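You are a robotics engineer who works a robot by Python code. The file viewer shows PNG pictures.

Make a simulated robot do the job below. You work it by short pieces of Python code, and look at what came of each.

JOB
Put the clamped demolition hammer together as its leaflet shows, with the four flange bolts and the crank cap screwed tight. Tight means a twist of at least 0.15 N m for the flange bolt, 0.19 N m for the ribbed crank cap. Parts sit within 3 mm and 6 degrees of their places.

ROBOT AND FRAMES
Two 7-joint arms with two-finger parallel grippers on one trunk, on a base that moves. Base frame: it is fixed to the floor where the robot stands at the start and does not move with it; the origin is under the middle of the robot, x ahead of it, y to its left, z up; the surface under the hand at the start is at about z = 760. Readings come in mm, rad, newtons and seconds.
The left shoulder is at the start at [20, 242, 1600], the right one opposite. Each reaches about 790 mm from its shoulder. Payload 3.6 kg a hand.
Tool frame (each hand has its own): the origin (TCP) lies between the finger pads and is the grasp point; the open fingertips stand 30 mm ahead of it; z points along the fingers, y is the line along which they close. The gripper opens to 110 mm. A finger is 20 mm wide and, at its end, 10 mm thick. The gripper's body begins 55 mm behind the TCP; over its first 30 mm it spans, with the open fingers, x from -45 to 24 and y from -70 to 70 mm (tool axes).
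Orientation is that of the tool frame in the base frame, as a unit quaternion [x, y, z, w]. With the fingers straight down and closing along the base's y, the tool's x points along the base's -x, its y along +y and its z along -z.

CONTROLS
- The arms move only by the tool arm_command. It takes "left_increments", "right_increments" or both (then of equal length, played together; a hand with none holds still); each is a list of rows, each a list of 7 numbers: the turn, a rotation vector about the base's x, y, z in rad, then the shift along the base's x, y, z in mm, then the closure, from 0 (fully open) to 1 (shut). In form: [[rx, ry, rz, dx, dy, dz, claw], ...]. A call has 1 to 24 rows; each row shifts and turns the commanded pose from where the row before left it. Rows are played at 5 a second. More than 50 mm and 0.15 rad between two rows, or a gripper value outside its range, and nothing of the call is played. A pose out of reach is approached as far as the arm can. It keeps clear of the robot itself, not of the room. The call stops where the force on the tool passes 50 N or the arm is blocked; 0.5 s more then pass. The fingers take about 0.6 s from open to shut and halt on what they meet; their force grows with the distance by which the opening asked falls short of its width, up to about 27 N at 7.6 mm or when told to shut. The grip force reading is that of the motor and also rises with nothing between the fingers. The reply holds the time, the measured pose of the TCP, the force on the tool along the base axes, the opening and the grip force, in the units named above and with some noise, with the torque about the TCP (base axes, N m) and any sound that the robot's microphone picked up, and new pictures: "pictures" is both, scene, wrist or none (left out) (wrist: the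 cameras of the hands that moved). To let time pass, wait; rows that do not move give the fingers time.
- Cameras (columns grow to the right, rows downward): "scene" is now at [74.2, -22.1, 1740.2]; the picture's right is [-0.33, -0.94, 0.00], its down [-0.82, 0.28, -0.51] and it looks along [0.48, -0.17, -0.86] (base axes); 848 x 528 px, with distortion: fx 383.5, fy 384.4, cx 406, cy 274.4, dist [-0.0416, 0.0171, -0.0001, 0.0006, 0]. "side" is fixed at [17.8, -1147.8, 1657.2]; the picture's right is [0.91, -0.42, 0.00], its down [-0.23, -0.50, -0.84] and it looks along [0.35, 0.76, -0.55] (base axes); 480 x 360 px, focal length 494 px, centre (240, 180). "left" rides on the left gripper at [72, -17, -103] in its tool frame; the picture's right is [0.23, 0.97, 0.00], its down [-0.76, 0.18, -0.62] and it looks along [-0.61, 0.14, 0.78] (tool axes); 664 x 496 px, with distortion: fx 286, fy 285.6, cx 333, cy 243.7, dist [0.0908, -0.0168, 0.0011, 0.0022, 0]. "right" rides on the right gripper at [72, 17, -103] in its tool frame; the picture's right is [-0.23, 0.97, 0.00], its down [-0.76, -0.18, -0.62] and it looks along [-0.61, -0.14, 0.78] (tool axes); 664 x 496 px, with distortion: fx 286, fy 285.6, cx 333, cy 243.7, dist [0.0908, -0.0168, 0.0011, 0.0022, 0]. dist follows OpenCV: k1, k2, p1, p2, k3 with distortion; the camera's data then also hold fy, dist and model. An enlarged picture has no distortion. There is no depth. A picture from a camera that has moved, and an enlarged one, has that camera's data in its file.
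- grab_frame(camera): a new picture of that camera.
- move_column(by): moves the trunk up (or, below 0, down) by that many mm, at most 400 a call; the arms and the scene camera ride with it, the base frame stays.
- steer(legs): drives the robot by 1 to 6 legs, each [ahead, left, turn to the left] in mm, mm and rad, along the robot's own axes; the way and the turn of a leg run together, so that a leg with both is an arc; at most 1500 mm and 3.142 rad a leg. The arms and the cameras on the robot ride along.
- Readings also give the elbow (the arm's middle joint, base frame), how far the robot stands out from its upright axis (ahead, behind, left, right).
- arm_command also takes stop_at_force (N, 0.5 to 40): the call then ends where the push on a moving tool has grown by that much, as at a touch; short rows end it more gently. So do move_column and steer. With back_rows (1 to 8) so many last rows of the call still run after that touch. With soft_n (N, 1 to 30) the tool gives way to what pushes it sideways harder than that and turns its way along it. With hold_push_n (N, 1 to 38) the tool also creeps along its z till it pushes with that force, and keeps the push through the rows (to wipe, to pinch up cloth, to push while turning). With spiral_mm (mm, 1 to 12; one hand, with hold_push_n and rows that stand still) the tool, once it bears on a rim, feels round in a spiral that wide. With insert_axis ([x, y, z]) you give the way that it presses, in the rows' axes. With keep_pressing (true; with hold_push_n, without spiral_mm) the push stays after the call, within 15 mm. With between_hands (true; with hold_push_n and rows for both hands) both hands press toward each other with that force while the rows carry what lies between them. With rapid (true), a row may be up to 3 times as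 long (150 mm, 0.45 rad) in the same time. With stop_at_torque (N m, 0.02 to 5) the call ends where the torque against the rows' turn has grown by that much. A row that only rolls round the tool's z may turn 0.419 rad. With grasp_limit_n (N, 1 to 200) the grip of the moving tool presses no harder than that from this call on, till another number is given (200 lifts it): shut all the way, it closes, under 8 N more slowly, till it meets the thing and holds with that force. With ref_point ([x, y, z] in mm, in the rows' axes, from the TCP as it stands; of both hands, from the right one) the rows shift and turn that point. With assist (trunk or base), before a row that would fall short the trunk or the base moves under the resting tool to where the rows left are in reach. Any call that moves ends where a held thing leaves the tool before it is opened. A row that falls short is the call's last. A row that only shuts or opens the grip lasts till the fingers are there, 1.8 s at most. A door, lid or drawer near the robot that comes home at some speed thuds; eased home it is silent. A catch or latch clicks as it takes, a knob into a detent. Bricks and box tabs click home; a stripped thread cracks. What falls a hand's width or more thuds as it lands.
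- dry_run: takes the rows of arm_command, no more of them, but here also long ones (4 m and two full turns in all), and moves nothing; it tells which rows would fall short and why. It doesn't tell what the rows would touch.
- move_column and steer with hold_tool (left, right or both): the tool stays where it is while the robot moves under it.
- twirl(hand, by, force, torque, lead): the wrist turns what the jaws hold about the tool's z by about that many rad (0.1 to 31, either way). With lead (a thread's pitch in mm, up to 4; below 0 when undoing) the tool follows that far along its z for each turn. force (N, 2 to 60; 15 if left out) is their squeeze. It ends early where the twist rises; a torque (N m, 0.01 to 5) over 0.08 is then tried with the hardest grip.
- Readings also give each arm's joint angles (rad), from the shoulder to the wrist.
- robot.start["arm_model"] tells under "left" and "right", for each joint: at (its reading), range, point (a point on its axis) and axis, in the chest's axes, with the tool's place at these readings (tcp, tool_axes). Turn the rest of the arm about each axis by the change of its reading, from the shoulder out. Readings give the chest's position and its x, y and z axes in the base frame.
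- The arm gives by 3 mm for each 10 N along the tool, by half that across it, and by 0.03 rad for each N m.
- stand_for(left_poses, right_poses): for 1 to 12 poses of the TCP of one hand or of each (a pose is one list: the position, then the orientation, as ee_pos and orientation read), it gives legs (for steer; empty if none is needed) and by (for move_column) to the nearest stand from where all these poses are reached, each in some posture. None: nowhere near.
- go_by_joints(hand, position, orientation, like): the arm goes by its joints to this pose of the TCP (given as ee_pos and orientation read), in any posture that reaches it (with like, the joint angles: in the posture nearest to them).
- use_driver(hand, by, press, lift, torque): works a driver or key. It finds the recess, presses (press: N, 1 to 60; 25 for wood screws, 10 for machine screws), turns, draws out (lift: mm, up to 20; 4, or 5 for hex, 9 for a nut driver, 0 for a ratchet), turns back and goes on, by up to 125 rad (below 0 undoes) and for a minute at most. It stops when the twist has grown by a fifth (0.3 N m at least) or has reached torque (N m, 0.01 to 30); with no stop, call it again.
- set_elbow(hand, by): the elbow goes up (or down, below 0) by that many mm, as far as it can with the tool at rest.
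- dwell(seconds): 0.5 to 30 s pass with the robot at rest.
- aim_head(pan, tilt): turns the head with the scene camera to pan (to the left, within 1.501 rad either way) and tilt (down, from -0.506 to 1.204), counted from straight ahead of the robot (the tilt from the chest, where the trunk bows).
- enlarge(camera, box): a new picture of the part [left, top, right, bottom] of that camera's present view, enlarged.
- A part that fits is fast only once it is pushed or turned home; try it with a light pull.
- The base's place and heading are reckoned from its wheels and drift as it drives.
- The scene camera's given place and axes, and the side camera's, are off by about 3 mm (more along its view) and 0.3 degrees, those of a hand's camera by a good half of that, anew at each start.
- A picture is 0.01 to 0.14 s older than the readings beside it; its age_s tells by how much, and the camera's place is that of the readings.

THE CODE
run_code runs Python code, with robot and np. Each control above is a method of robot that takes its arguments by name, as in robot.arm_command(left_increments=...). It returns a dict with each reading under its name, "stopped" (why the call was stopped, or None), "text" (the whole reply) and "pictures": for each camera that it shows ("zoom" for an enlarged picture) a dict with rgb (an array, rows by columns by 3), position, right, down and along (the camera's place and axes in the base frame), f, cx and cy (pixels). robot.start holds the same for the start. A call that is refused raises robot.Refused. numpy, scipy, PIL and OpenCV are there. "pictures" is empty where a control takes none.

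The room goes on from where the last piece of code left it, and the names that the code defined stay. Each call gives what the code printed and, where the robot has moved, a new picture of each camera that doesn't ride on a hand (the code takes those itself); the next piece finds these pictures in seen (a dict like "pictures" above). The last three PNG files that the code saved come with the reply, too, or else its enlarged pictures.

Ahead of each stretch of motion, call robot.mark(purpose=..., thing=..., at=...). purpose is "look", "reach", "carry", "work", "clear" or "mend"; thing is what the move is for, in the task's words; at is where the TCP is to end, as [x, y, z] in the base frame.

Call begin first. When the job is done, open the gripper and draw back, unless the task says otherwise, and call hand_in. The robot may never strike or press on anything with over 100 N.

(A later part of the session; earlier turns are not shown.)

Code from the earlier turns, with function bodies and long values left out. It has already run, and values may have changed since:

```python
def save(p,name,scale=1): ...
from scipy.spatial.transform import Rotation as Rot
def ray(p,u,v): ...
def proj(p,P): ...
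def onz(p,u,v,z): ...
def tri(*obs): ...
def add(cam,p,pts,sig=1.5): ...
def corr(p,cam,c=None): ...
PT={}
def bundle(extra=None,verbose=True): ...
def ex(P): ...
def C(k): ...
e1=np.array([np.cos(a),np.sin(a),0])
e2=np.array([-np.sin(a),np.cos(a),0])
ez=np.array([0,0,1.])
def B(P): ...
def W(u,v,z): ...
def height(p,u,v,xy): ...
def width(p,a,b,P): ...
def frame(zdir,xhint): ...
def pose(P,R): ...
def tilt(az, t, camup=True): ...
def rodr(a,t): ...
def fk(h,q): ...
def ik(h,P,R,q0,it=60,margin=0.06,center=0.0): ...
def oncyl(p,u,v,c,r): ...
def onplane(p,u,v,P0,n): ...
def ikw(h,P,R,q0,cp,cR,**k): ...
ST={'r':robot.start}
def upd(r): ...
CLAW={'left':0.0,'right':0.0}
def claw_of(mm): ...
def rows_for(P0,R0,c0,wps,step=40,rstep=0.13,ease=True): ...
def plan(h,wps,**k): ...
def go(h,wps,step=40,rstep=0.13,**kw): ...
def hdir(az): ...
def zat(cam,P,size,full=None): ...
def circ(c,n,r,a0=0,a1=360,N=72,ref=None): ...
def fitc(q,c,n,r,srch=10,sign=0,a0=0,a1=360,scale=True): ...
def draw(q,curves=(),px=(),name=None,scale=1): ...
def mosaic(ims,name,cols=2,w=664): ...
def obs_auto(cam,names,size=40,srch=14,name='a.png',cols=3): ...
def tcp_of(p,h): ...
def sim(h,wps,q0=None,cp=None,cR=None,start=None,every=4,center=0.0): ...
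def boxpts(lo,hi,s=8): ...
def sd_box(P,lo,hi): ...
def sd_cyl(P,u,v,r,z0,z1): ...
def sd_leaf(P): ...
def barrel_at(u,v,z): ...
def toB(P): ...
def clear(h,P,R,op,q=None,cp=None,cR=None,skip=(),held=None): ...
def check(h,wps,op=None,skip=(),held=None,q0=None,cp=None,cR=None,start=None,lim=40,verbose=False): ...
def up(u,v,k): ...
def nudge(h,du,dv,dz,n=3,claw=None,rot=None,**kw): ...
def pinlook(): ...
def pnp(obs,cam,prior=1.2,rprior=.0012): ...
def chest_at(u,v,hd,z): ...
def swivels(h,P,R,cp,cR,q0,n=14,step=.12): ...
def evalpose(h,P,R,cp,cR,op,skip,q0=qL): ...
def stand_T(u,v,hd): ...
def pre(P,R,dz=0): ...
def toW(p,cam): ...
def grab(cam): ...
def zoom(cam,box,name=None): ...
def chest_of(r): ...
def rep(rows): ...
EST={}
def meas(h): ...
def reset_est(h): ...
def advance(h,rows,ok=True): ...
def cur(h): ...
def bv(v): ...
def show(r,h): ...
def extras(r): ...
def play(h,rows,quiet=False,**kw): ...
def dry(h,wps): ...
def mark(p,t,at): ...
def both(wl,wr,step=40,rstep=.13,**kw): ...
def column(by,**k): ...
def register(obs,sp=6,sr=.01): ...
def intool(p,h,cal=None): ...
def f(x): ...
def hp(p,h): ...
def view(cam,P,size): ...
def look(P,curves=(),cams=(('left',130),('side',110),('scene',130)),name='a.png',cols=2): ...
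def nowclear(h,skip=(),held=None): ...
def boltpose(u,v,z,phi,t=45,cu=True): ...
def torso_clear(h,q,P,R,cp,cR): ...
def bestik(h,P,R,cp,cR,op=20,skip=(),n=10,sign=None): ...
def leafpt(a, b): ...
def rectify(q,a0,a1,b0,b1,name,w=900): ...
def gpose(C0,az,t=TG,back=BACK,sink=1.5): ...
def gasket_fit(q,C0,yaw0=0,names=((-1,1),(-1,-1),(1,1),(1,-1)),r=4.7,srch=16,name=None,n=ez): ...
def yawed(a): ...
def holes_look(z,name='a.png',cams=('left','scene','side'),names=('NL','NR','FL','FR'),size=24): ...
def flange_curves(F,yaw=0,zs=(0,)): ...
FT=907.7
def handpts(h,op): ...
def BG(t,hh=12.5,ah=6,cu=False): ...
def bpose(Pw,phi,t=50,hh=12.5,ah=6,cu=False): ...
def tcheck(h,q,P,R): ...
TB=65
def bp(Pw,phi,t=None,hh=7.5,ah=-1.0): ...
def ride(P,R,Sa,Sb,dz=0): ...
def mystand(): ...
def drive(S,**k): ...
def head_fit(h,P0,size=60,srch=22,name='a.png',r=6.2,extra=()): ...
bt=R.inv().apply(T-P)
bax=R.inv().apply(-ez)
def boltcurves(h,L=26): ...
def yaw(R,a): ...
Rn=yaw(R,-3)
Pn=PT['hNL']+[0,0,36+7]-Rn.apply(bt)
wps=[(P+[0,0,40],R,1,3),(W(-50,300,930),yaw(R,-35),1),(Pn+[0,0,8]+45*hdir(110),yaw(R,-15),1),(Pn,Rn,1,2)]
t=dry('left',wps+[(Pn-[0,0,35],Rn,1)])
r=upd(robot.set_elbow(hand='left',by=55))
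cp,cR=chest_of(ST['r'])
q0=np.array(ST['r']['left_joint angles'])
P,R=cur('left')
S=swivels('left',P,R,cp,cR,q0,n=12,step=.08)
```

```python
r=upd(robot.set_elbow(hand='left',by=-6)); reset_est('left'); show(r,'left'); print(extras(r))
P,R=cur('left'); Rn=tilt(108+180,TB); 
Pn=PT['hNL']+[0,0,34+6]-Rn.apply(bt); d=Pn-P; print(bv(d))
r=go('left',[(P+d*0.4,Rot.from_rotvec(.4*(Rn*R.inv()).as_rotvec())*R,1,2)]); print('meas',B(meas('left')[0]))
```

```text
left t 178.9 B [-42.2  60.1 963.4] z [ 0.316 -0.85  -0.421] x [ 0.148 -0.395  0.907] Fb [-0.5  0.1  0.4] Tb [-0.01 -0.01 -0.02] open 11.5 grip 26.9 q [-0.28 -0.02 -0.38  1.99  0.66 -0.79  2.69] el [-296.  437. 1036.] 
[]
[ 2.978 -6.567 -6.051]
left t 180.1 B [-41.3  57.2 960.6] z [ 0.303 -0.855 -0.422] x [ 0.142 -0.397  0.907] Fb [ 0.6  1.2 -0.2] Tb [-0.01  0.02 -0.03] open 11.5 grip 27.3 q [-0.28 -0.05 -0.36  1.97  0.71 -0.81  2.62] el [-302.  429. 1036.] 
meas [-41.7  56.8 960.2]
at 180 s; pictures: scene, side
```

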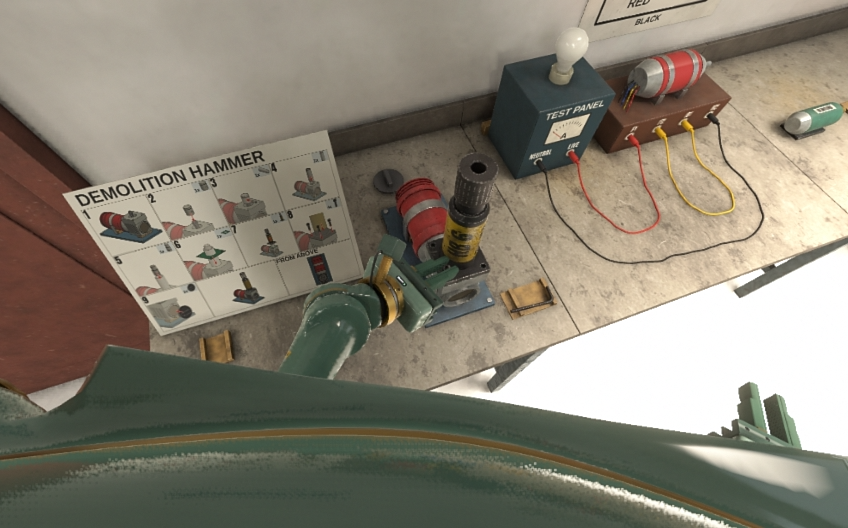

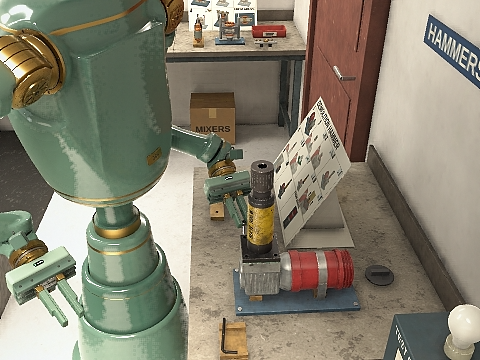

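```python
r=go('left',[(Pn-[0,0,1],Rn,1,2)])
def bolt_views(h,hole,L=26,cams=('side','scene'),sz=36):
    P,R=cur(h); T=P+R.apply(bt); ims=[]; V={}
    for cam in cams:
        q=view(cam,(T+hole)/2,sz); V[cam]=q; u,v=proj(q,(T+hole)/2); k=q['f']/((T-q['position'])@q['along'])*32
        im=draw(q,[[T],circ(T,ez,6.2,N=12),circ(T+(8+L)*R.apply(bax),ez,3.6,N=8),circ(hole,ez,4.5,N=10)],scale=4)
        x0,y0=int((u-k*.7)*4),int((v-k)*4); V[cam+'_o']=(x0,y0); crop=im[max(y0,0):int((v+k)*4),max(x0,0):int((u+k*.7)*4)]; V[cam+'_s']=crop.shape[1]/560; V[cam+'_o']=(max(x0,0),max(y0,0)); ims.append(crop)
    mosaic(ims,'a.png',len(ims),w=560); return V
def px(V,cam,u,v): o=V[cam+'_o']; s=V[cam+'_s']; return (V[cam],*up(o[0]+(u+.5)*s-.5,o[1]+(v+.5)*s-.5,4))
V=bolt_views('left',PT['hNL']); P,R=cur('left'); print(B(P+R.apply(bt)))
q=view('left',PT['hNL'],110); draw(q,[np.linspace(W(-43,43,FT),W(43,43,FT),44),np.linspace(W(-43,43,FT),W(-43,-43,FT),44),circ(PT['hFL'],ez,4.5,N=16),circ(W(0,0,FT),ez,29,N=90)],name='b.png',scale=1.5);
```

```text
left t 180.9 B [-39.   53.3 956.4] z [ 0.279 -0.862 -0.423] x [ 0.131 -0.402  0.906] Fb [ 0.5 -0.5 -0.2] Tb [ 0.02  0.02 -0.03] open 11.5 grip 26.9 q [-0.24 -0.03 -0.36  1.94  0.75 -0.82  2.62] el [-287.  429. 1032.] 
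[-32.8  32.8 946.7]
at 181 s; pictures: scene, side, a.png, b.png
```

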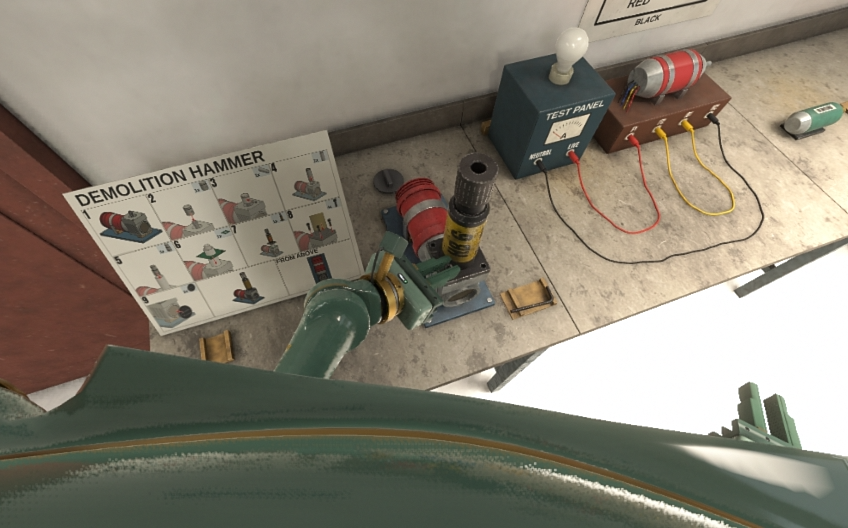

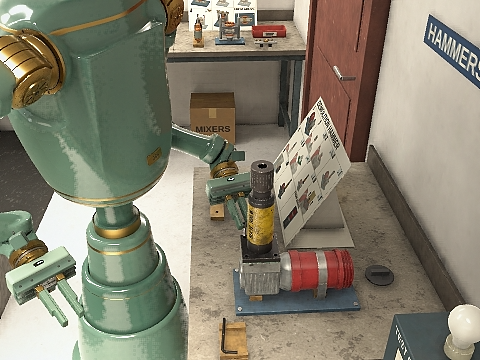

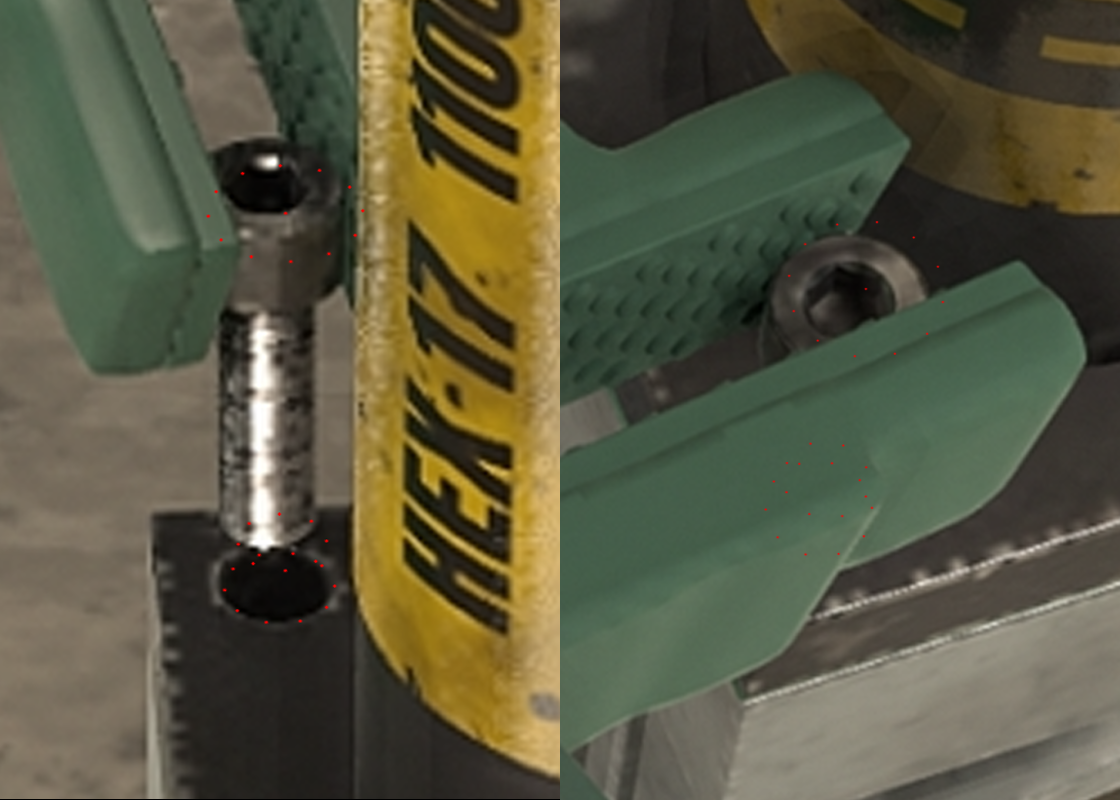

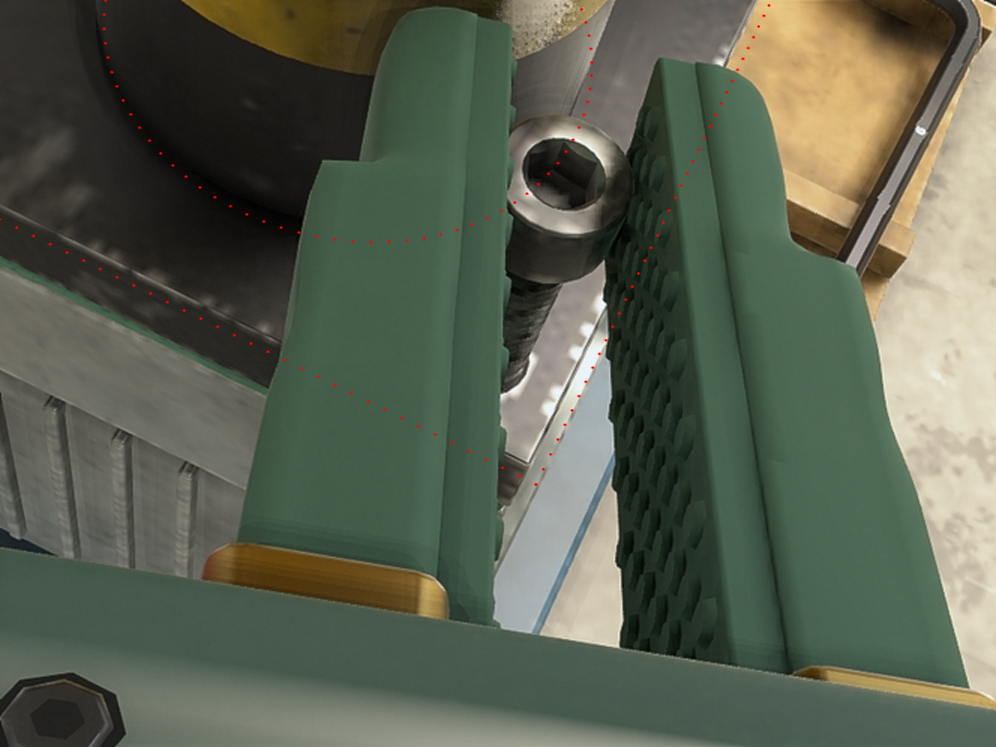

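```python
T,e=tri(px(V,'side',268,182),px(V,'scene',289,300)); print('head',B(T),e,'est',B(P+R.apply(bt)))
a=px(V,'side',276,586); hole=onz(*a,FT); print('hole',B(hole))
a=px(V,'side',266,524); print('tip',B(onplane(*a,T,e2)))
print('corner by hand cam',B(onz(q,*up(527,463,1.5),FT)))
z=view('scene',W(0,0,FT),110); print([B(onz(z,*fitc(z,PT[k],ez,4.5,8,1)[0],FT)) for k in('hNR','hFL')])
```

```text
head [-34.   35.  948.3] [0.0, 0.0] est [-32.8  32.8 946.7]
hole [-33.2  33.3 907.7]
tip [-34.   35.  912.9]
corner by hand cam [-41.2  41.2 907.7]
[array([-32.8, -33.3, 907.7]), array([ 33.3,  32.9, 907.7])]
at 181 s; pictures: 982_zoom.png
```

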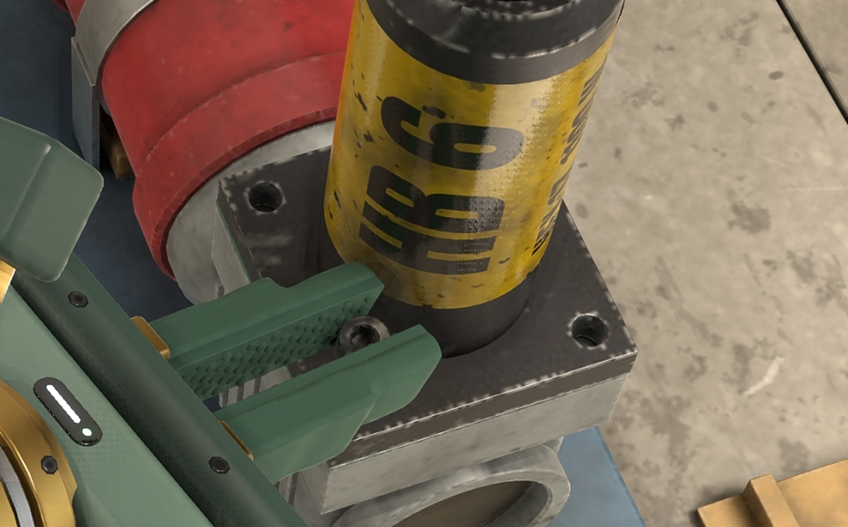

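```python
EST['left'][0]=EST['left'][0]+(T-(P+R.apply(bt))); EST['left'][2]=0.3**2
d=0.9*e1-1.9*e2
rows=[[0,0,0,d[0],d[1],-1,1],[0,0,0,0,0,-2,1]]+[[0,0,0,0,0,-1.5,1]]*4+[[0,0,0,0,0,-2.5,1]]*3+[[0,0,0,0,0,-1.3,1]]*10
r=play('left',rows,stop_at_force=4)
P,R=cur('left'); print('head top',B(P+R.apply(bt)))
V=bolt_views('left',PT['hNL'])
```

```text
left t 185.2 B [-38.   50.5 931.2] z [ 0.278 -0.863 -0.422] x [ 0.131 -0.402  0.906] Fb [-0.1 -0.3  1.2] Tb [-0.   -0.02  0.  ] open 11.5 grip 27.1 q [-0.22 -0.01 -0.38  1.85  0.78 -0.72  2.54] el [-284.  434. 1031.] STOP stopped in row 19 (left hand): the force on the tool changed by as much as was asked; the commanded pose now lies on the row's line, as far along as the tool got
head top [-31.8  30.  921.6]
at 185 s; pictures: scene, side, a.png
```

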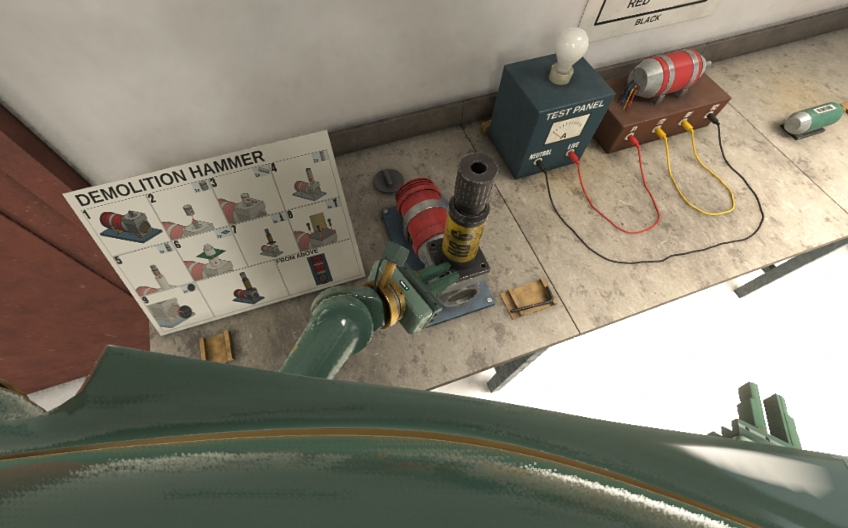

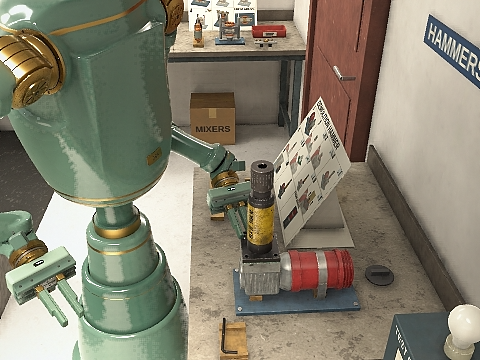

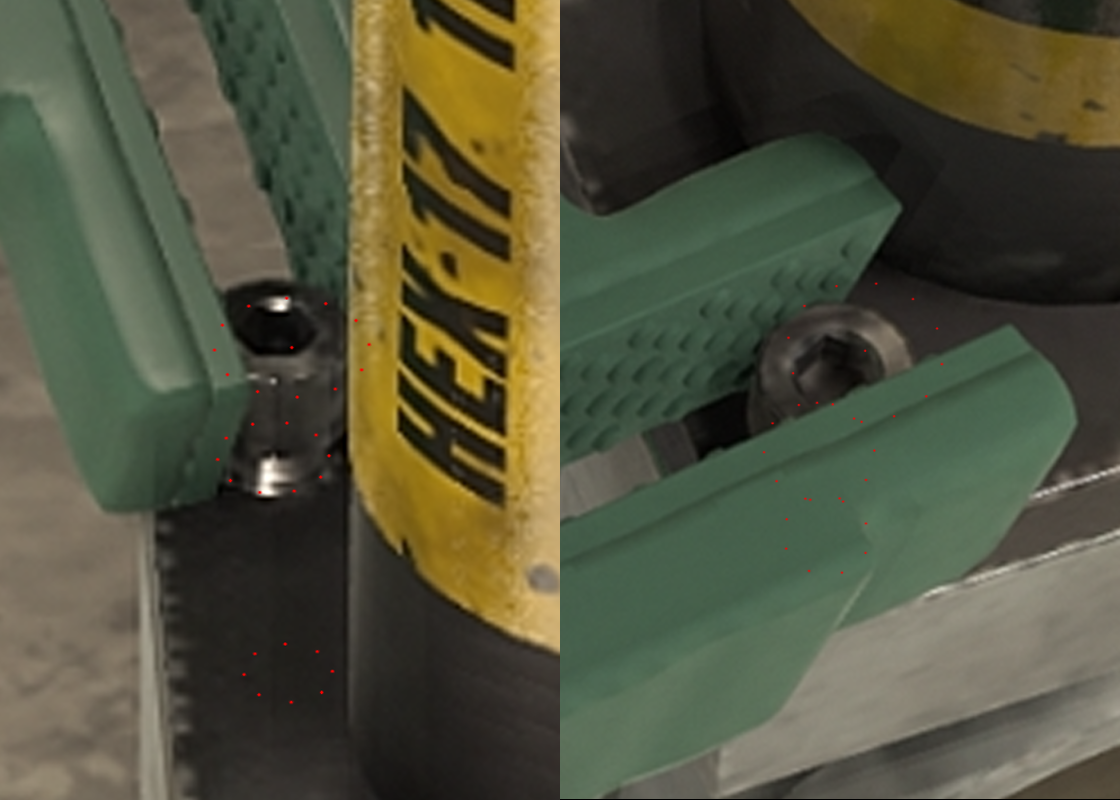

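```python
T,e=tri(px(V,'side',273,325),px(V,'scene',277,367)); print('head',B(T),e)
BIAS={'left':np.zeros(3),'right':np.zeros(3)}
_meas0=meas
def meas(h): P,R=_meas0(h); return P+BIAS[h],R
P,R=cur('left'); bias_NL=T-(P+R.apply(bt)); print(bv(bias_NL))
mark('clear','flange bolt',P+50*hdir(108)+[0,0,15])
r=play('left',[[0]*6+[claw_of(17)]],quiet=True)
Pk,Rk=bp(W(-95,457.4,794.4),100)
wps=[(P+40*hdir(108)+[0,0,10],R,claw_of(18),2),(W(-60,300,915),tilt(270,TB),claw_of(26)),(Pk+[0,0,70],Rk,claw_of(26)),(Pk+[0,0,35],Rk,claw_of(26),2)]
check('left',wps,lim=20); t=dry('left',wps+[(Pk,Rk,.8)]); assert 'every' in t
mark('reach','flange bolt',Pk)
r=go('left',wps)
T=head_fit('left',PT['b3'],size=80)
look(PT['hNL']+[0,0,8],[circ(PT['hNL']+[0,0,14.5],ez,6.2,N=12)],cams=(('side',50),('scene',50)),name='b.png')
```

```text
head [-32.9  32.7 921.8] [0.3, 0.3]
[-1.052  2.696  0.228]
ik err 0.000 q [-0.83  0.59  0.17  1.46  2.66 -1.21  1.14]
   ('fing', 'barrel') (6.9, [-44.0, 69.0, 936.0])
8 every row is in reach
left t 189.3 B [-99.5 478.9 843.6] z [ 0.157 -0.892 -0.423] x [ 0.074 -0.417  0.906] Fb [ 0.1  0.1 -0.4] Tb [0.   0.   0.01] open 25.8 grip 0.0 q [-0.8   0.47  0.3   1.46  2.52 -1.33  1.27] el [-323.  636. 1138.] 
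head top [-95.5 455.8 798.5] scale 0.97 rms 0.87 in tool [-30.9   0.   40.3]
at 189 s; pictures: scene, side, a.png, b.png
```

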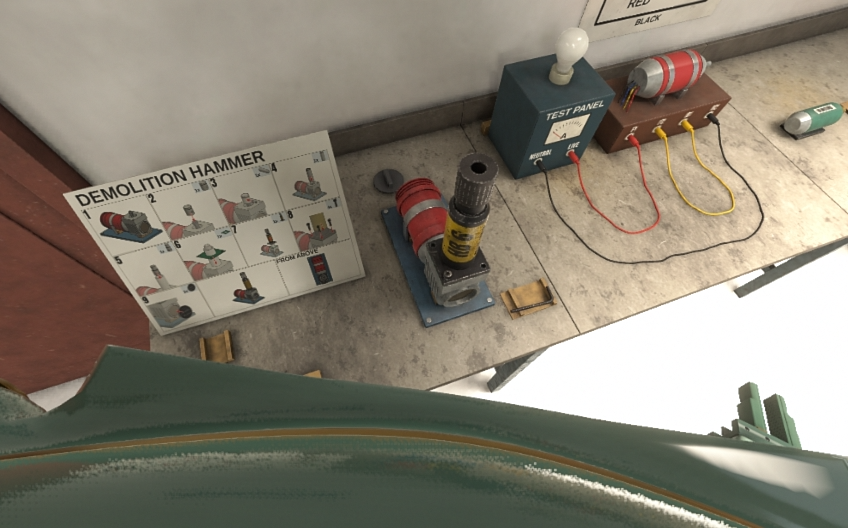

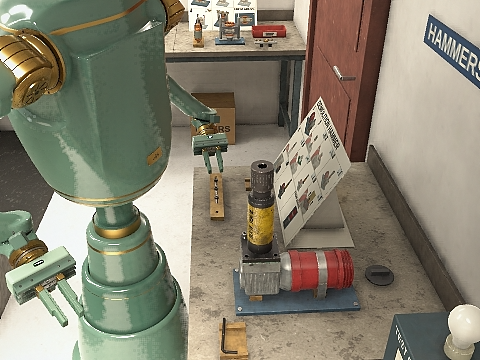

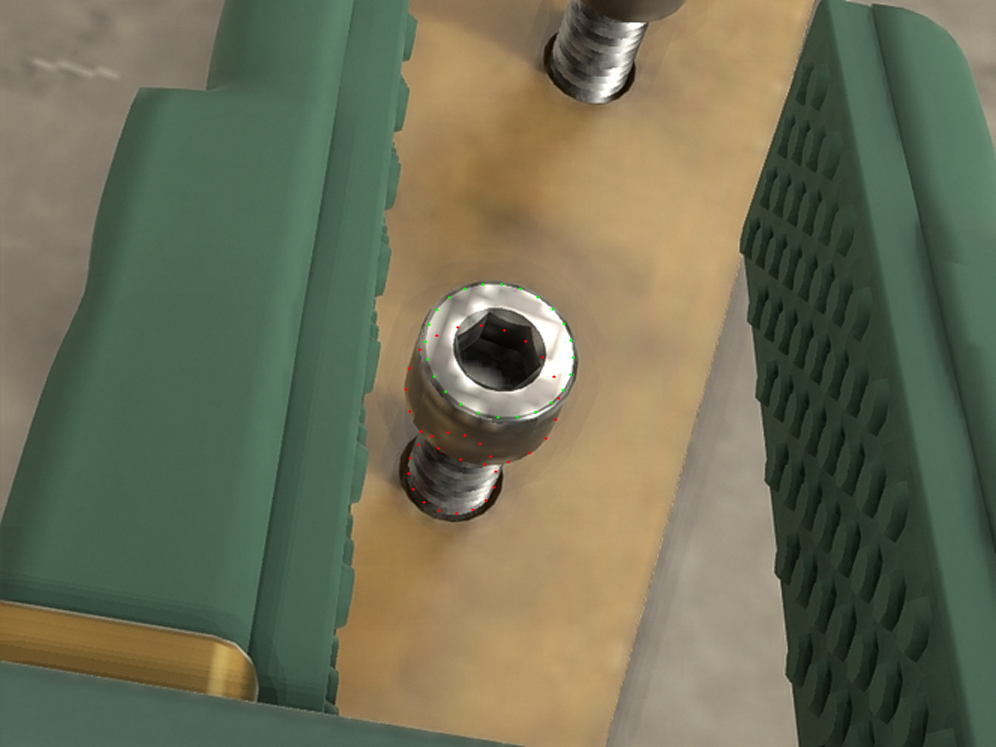

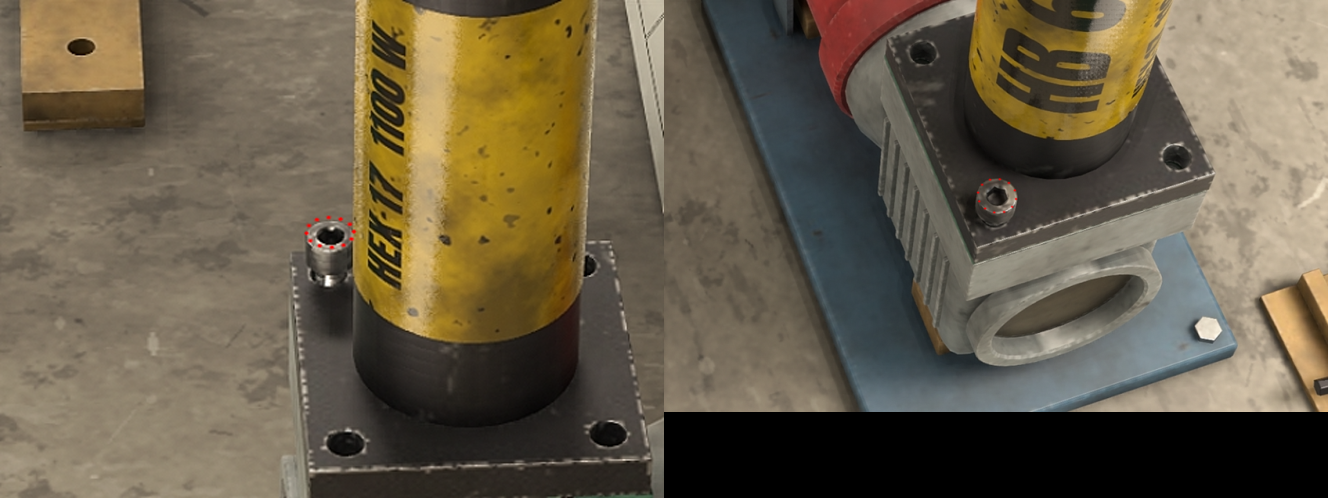

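```python
Pk,Rk=bp(W(-95.4,456.2,794.4),100)
r=go('left',[(Pk,Rk,claw_of(21),3)])
T=head_fit('left',W(-95.4,456.2,798.4),name=None); P,R=cur('left'); off=R.inv().apply(T-P)
d=R.apply([0,off[1]-0.3,0]); assert abs(off[0])<3 and abs(off[2]-23.8)<3
r=play('left',[[0,0,0,*d,claw_of(17)],[0]*6+[1]],grasp_limit_n=200)
T=head_fit('left',T,name='b.png'); P,R=cur('left'); bt=R.inv().apply(T-P); bax=R.inv().apply(-ez)
Rn=yaw(R,68-100); Pn=PT['hFL']+[0,0,35+7]-Rn.apply(bt)-bias_NL*0.5
wps=[(P+[0,0,42],R,1,3),(W(-20,290,930),yaw(R,-15),1),(Pn+[0,0,8]+45*hdir(72),Rn,1),(Pn,Rn,1,2)]
check('left',wps,op=13,skip=[('fing','bolts'),('fing','rack')]); t=dry('left',wps+[(Pn-[0,0,30],Rn,1)]); assert 'every' in t
mark('carry','flange bolt',Pn-[0,0,26])
r=go('left',wps)
V=bolt_views('left',PT['hFL']); P,R=cur('left'); print(B(P+R.apply(bt)))
q=view('left',PT['hFL'],110); draw(q,[np.linspace(W(-43,43,FT),W(43,43,FT),44),np.linspace(W(43,43,FT),W(43,-43,FT),44),circ(PT['hFL'],ez,4.5,N=16),circ(PT['hNL']+[0,0,13.8],ez,6.2,N=16),circ(W(0,0,FT),ez,29,N=90)],name='b.png',scale=1.5);
```

```text
left t 190.8 B [-98.9 477.9 808.3] z [ 0.158 -0.893 -0.422] x [ 0.074 -0.415  0.907] Fb [-0.3  0.3  0.5] Tb [-0.01 -0.02  0.  ] open 21.4 grip 0.1 q [-0.69  0.45  0.25  1.28  2.53 -1.38  1.21] el [-306.  623. 1115.] 
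head top [-95.8 455.7 798.4] scale 0.972 rms 0.72 in tool [ 0.4  0.8 24.5]
left t 191.6 B [-99.4 478.2 808.4] z [ 0.158 -0.893 -0.422] x [ 0.074 -0.416  0.906] Fb [0.3 0.3 0.6] Tb [-0.01 -0.04  0.  ] open 12.0 grip 27.0 q [-0.69  0.45  0.25  1.28  2.53 -1.39  1.21] el [-306.  623. 1113.] 
head top [-95.7 455.4 798.4] scale 0.976 rms 1.04 in tool [ 0.7  0.3 25.2]
ik err 0.000 q [ 0.41  0.36 -0.59  1.43  1.9  -1.23  2.16]
   ('fing', 'barrel') (4.9, [42.0, 53.0, 960.0])
   ('body', 'rack') (36.2, [-99.0, 478.0, 822.0])
   ('body', 'bolts') (36.9, [-99.0, 478.0, 822.0])
9 every row is in reach
left t 195.3 B [ 41.6  54.  960. ] z [-0.339 -0.84  -0.423] x [-0.158 -0.393  0.906] Fb [ 0.1 -0.4 -0.2] Tb [0.02 0.02 0.  ] open 12.0 grip 26.9 q [ 0.4   0.36 -0.59  1.44  1.89 -1.23  2.17] el [ -70.  444. 1069.] 
[ 32.6  32.7 950. ]
at 195 s; pictures: scene, side, a.png, b.png
```

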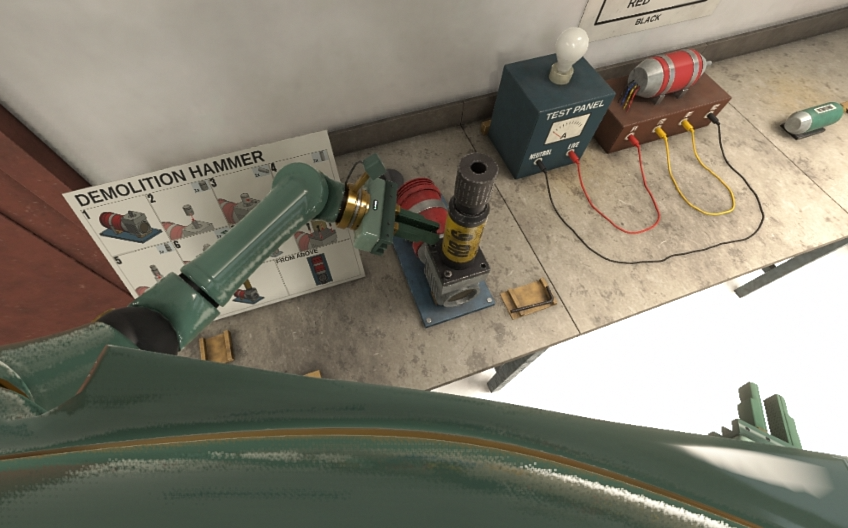

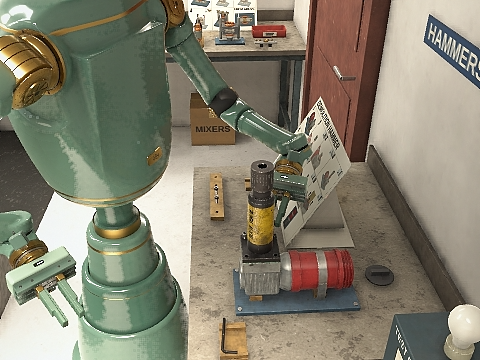

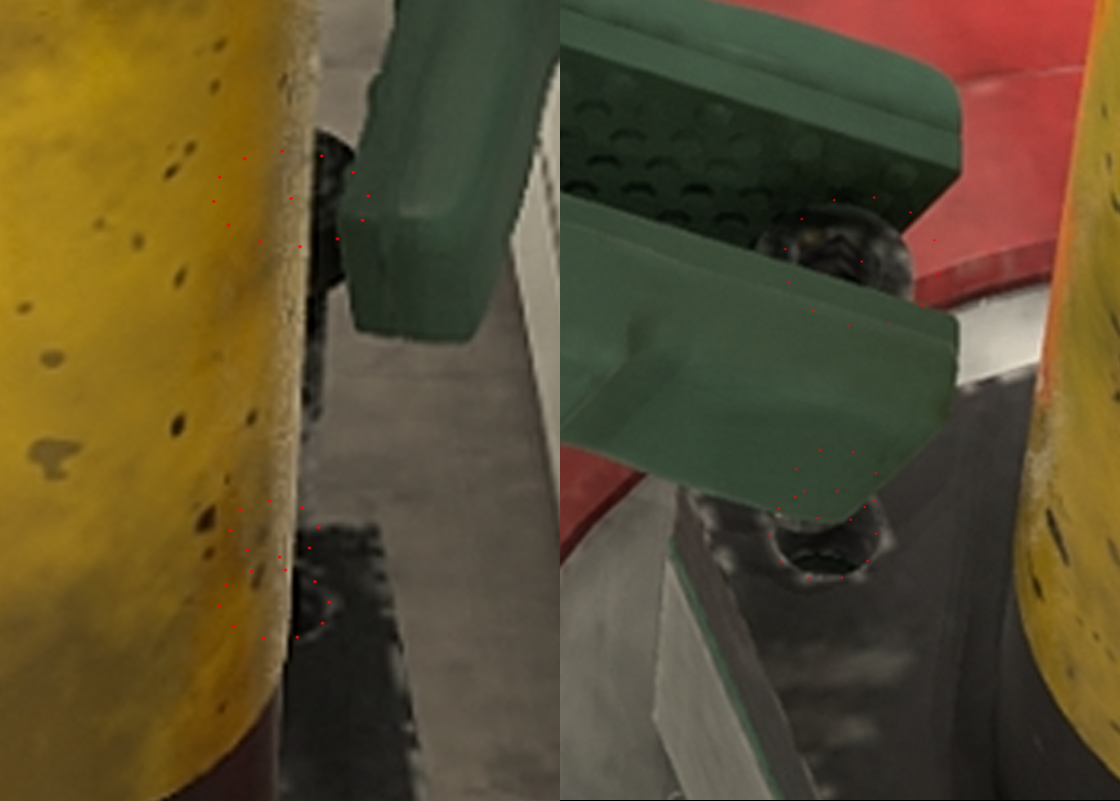

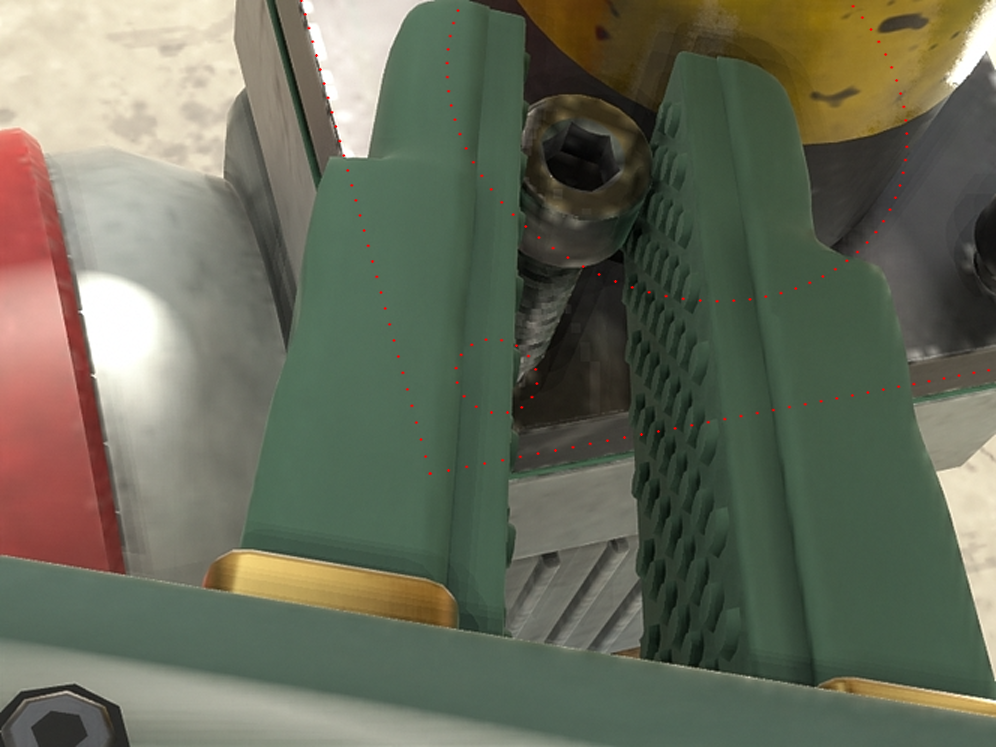

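```python
T,e=tri(px(V,'side',283,178),px(V,'scene',275,271)); print('head',B(T),e)
print('edge by hand cam',B(onz(q,*up(560,422,1.5),FT)),B(onz(q,*up(950,353,1.5),FT)),B(onz(q,*up(322,60,1.5),FT)))
BIAS['left']=T-(P+R.apply(bt)); print('bias',bv(BIAS['left'])); EST['left'][0]=EST['left'][0]+BIAS['left']; EST['left'][2]=.4**2
d=bv(PT['hFL']-T); r=nudge('left',d[0],d[1],-(T[2]-35.5-FT-3),2)
V=bolt_views('left',PT['hFL']); P,R=cur('left'); print(B(P+R.apply(bt)))
q=view('left',PT['hFL'],110); draw(q,[np.linspace(W(-42.7,42.7,FT),W(42.7,42.7,FT),44),np.linspace(W(42.7,42.7,FT),W(42.7,-42.7,FT),44),circ(PT['hFL'],ez,4.5,N=16),circ(W(0,0,FT),ez,29,N=90)],name='b.png',scale=1.5);
```

```text
head [ 32.3  35.1 950.2] [0.0, 0.0]
edge by hand cam [ 27.5  39.9 907.7] [-21.1  40.1 907.7] [ 42.5 -10.2 907.7]
bias [-0.337  2.363  0.226]
left t 196.2 B [ 41.8  54.4 956. ] z [-0.339 -0.84  -0.424] x [-0.158 -0.394  0.906] Fb [-0.8  0.6  0. ] Tb [ 0.02 -0.02 -0.01] open 12.0 grip 26.7 q [ 0.4   0.35 -0.59  1.42  1.89 -1.23  2.16] el [ -70.  439. 1068.] 
[ 32.9  33.2 946. ]
at 196 s; pictures: scene, side, a.png, b.png
```

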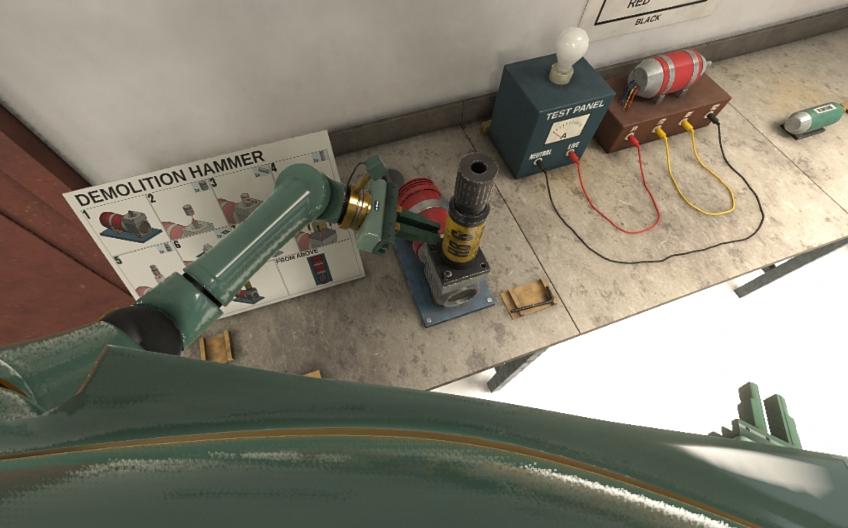

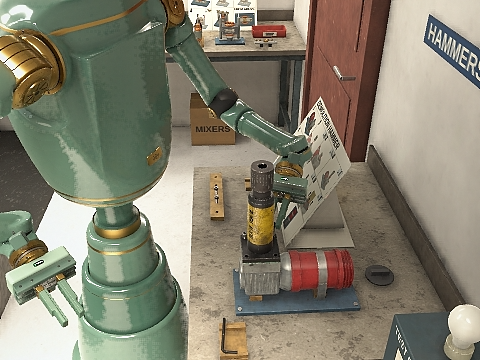

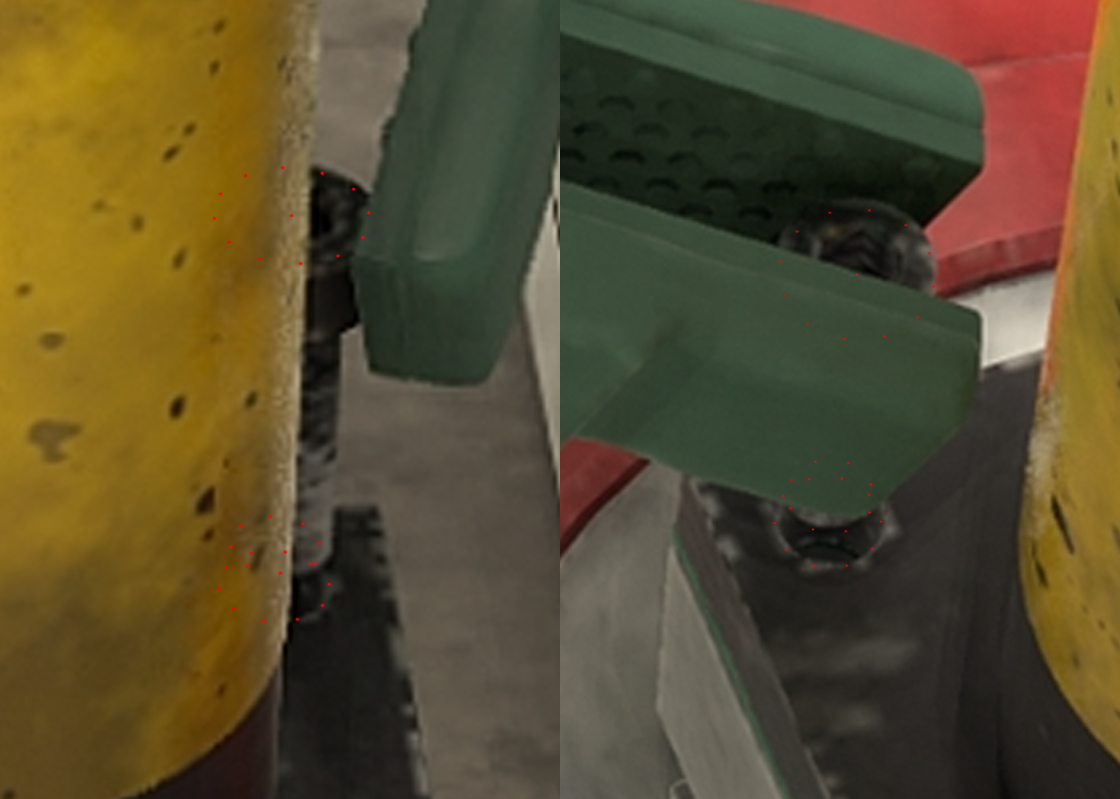

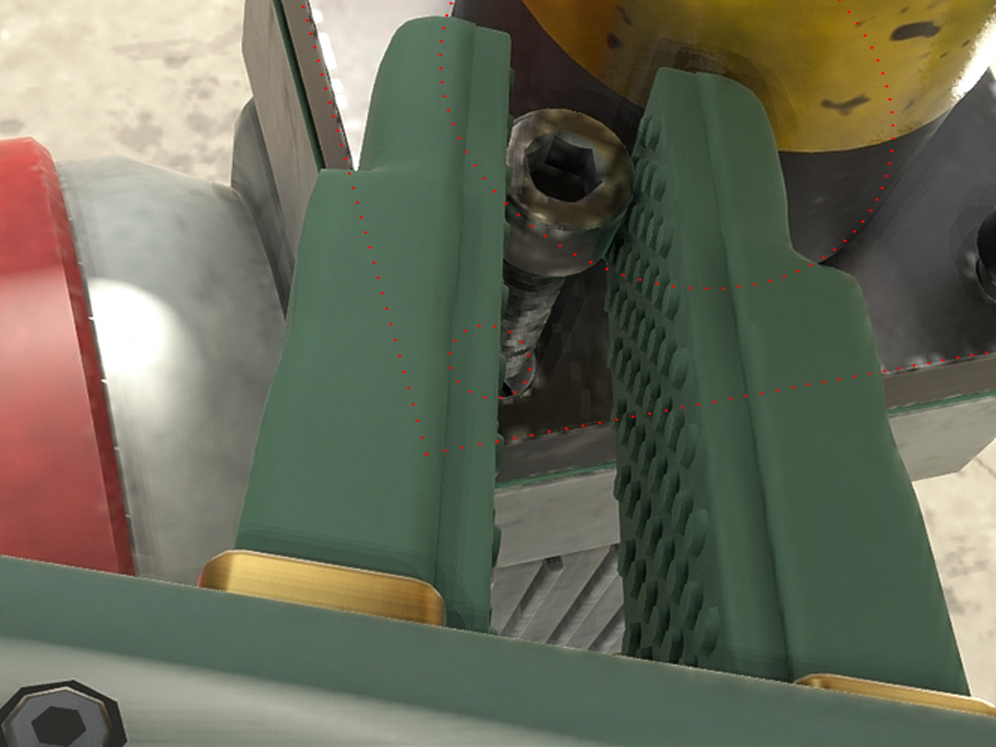

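```python
import inspect
print(cur('left'), B(cur('left')[0]))
print(ST['r'].keys())
```

```text
(array([ 487.052, -341.633,  956.04 ]), Rotation.from_matrix(array([[-0.291, -0.727, -0.622],
                            [-0.309,  0.687, -0.658],
                            [ 0.906,  0.001, -0.424]]))) [ 41.8  54.4 956. ]
dict_keys(['stopped', 'text', 't', 'left_ee_pos', 'left_orientation', 'left_wrist_force', 'left_ft_torque', 'left_opening', 'left_finger_force', 'left_joint angles', 'left_elbow', 'right_ee_pos', 'right_orientation', 'right_wrist_force', 'right_ft_torque', 'right_opening', 'right_finger_force', 'right_joint angles', 'right_elbow', "left joints allow a turn about the tool's z of", 'trunk travel left (down, up)', 'robot x, y, heading', 'stands out', 'chest position', 'chest axes', 'head pan, tilt', 'pictures'])
at 196 s; pictures: none, as the robot has not moved
```

```python
V=bolt_views('left',PT['hFL'],sz=40)
P,R=cur('left'); print(B(P+R.apply(bt)), bt, bax, R.apply(bax), BIAS)
```

```text
[ 32.9  33.2 946. ] [ 0.721  0.313 25.15 ] [-0.906 -0.001  0.422] [ 0.001  0.002 -1.   ] {'left': array([0.549, 2.323, 0.226]), 'right': array([0., 0., 0.])}
at 196 s; pictures: a.png
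```

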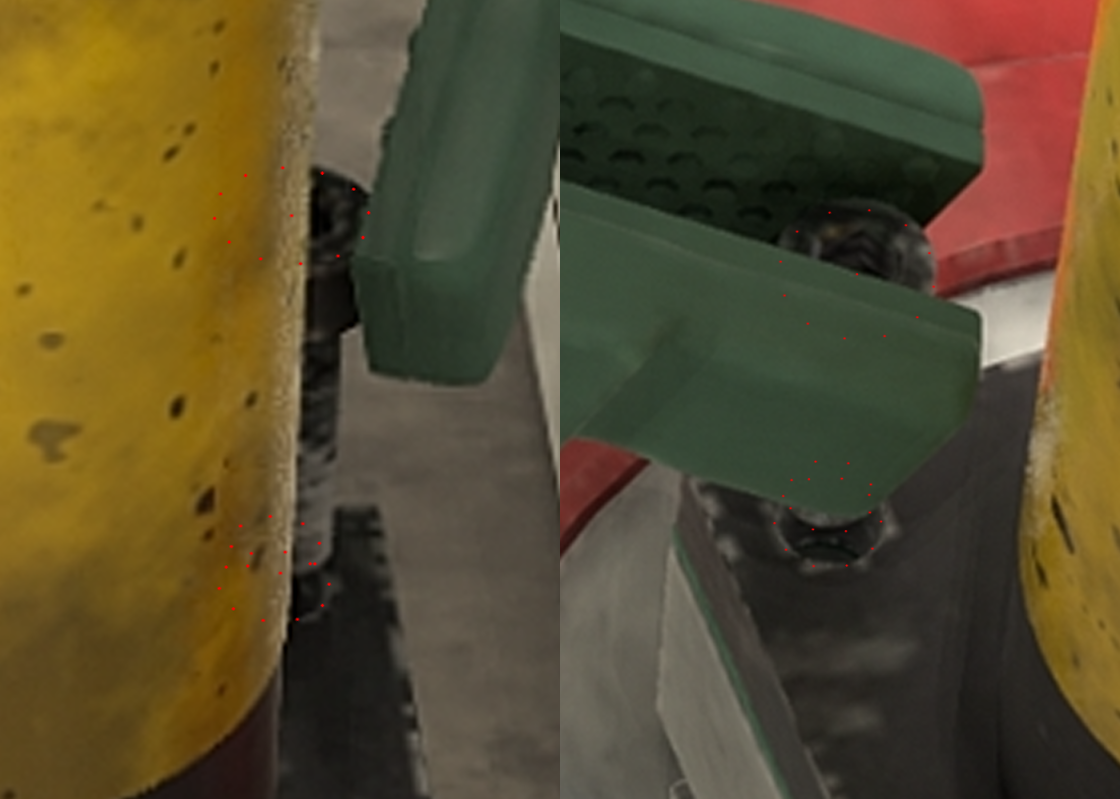

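```python
P,R=cur('left')
mark('carry','flange bolt',P-25*ez)
rows=[[0,0,0,*map(float,-0.3*e1-0.7*ez),CLAW['left']]]*2+[[0,0,0,0,0,-1.5,CLAW['left']]]*4+[[0,0,0,0,0,-2.6,CLAW['left']]]*5+[[0,0,0,0,0,-1.3,CLAW['left']]]*5
print(sum(w[5] for w in rows))
r=play('left',rows,stop_at_force=4)
P,R=cur('left'); print(B(P+R.apply(bt)))
V=bolt_views('left',PT['hFL'],sz=40)
```

```text
-26.900000000000002
left t 198.9 B [ 42.5  53.  939.8] z [-0.34  -0.838 -0.426] x [-0.158 -0.396  0.905] Fb [ 0.  -0.6  0.6] Tb [-0.02  0.01  0.03] open 12.0 grip 27.0 q [ 0.4   0.32 -0.59  1.35  1.9  -1.22  2.09] el [ -73.  433. 1066.] STOP stopped in row 11 (left hand): the force on the tool changed by as much as was asked; the commanded pose now lies on the row's line, as far along as the tool got
[ 33.6  31.7 929.7]
at 199 s; pictures: scene, side, a.png
```

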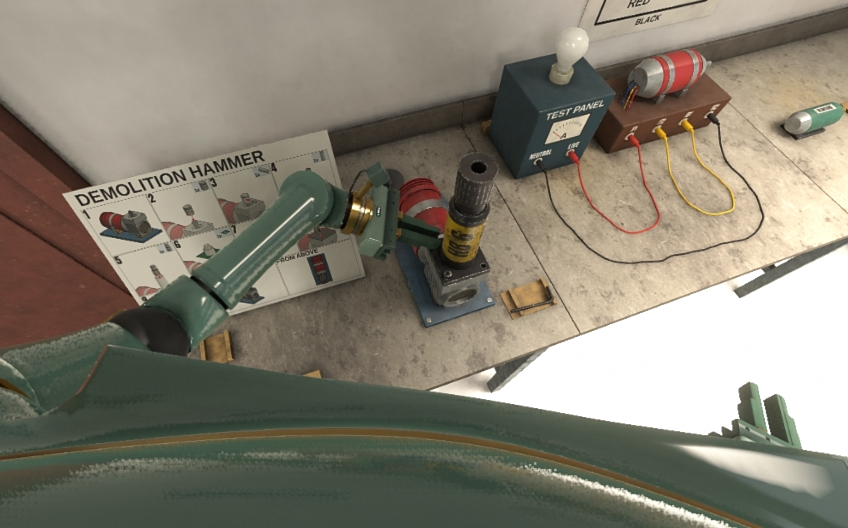

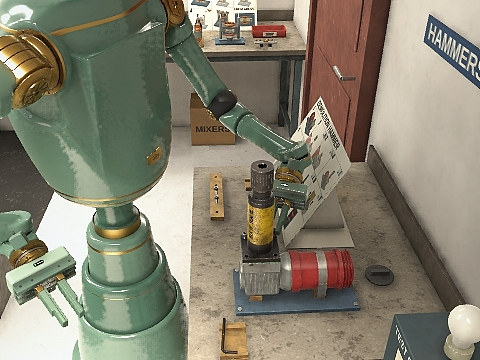

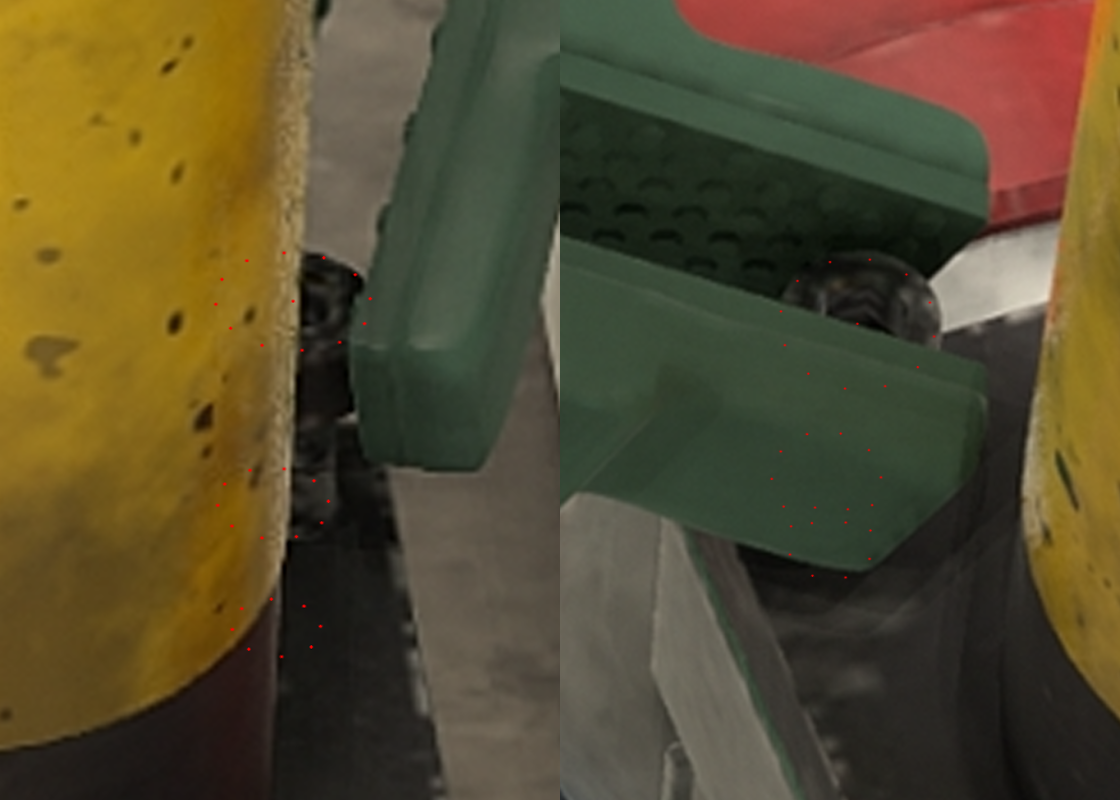

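```python
P,R=cur('left'); T=P+R.apply(bt)
ims=[]
for cam in ['scene','side','left']:
    q=view(cam,T,30)
    im=draw(q,[[T],circ(T,ez,6.4,N=16),circ(np.r_[PT['hFL'][:2],T[2]],ez,6.4,N=60)],scale=2)
    ims.append(im)
mosaic(ims,'a.png',3,w=640)
print(B(PT['hFL']),B(PT['hNL']))
```

```text
[ 33.   33.2 907.7] [-33.   33.1 907.7]
at 199 s; pictures: a.png
```

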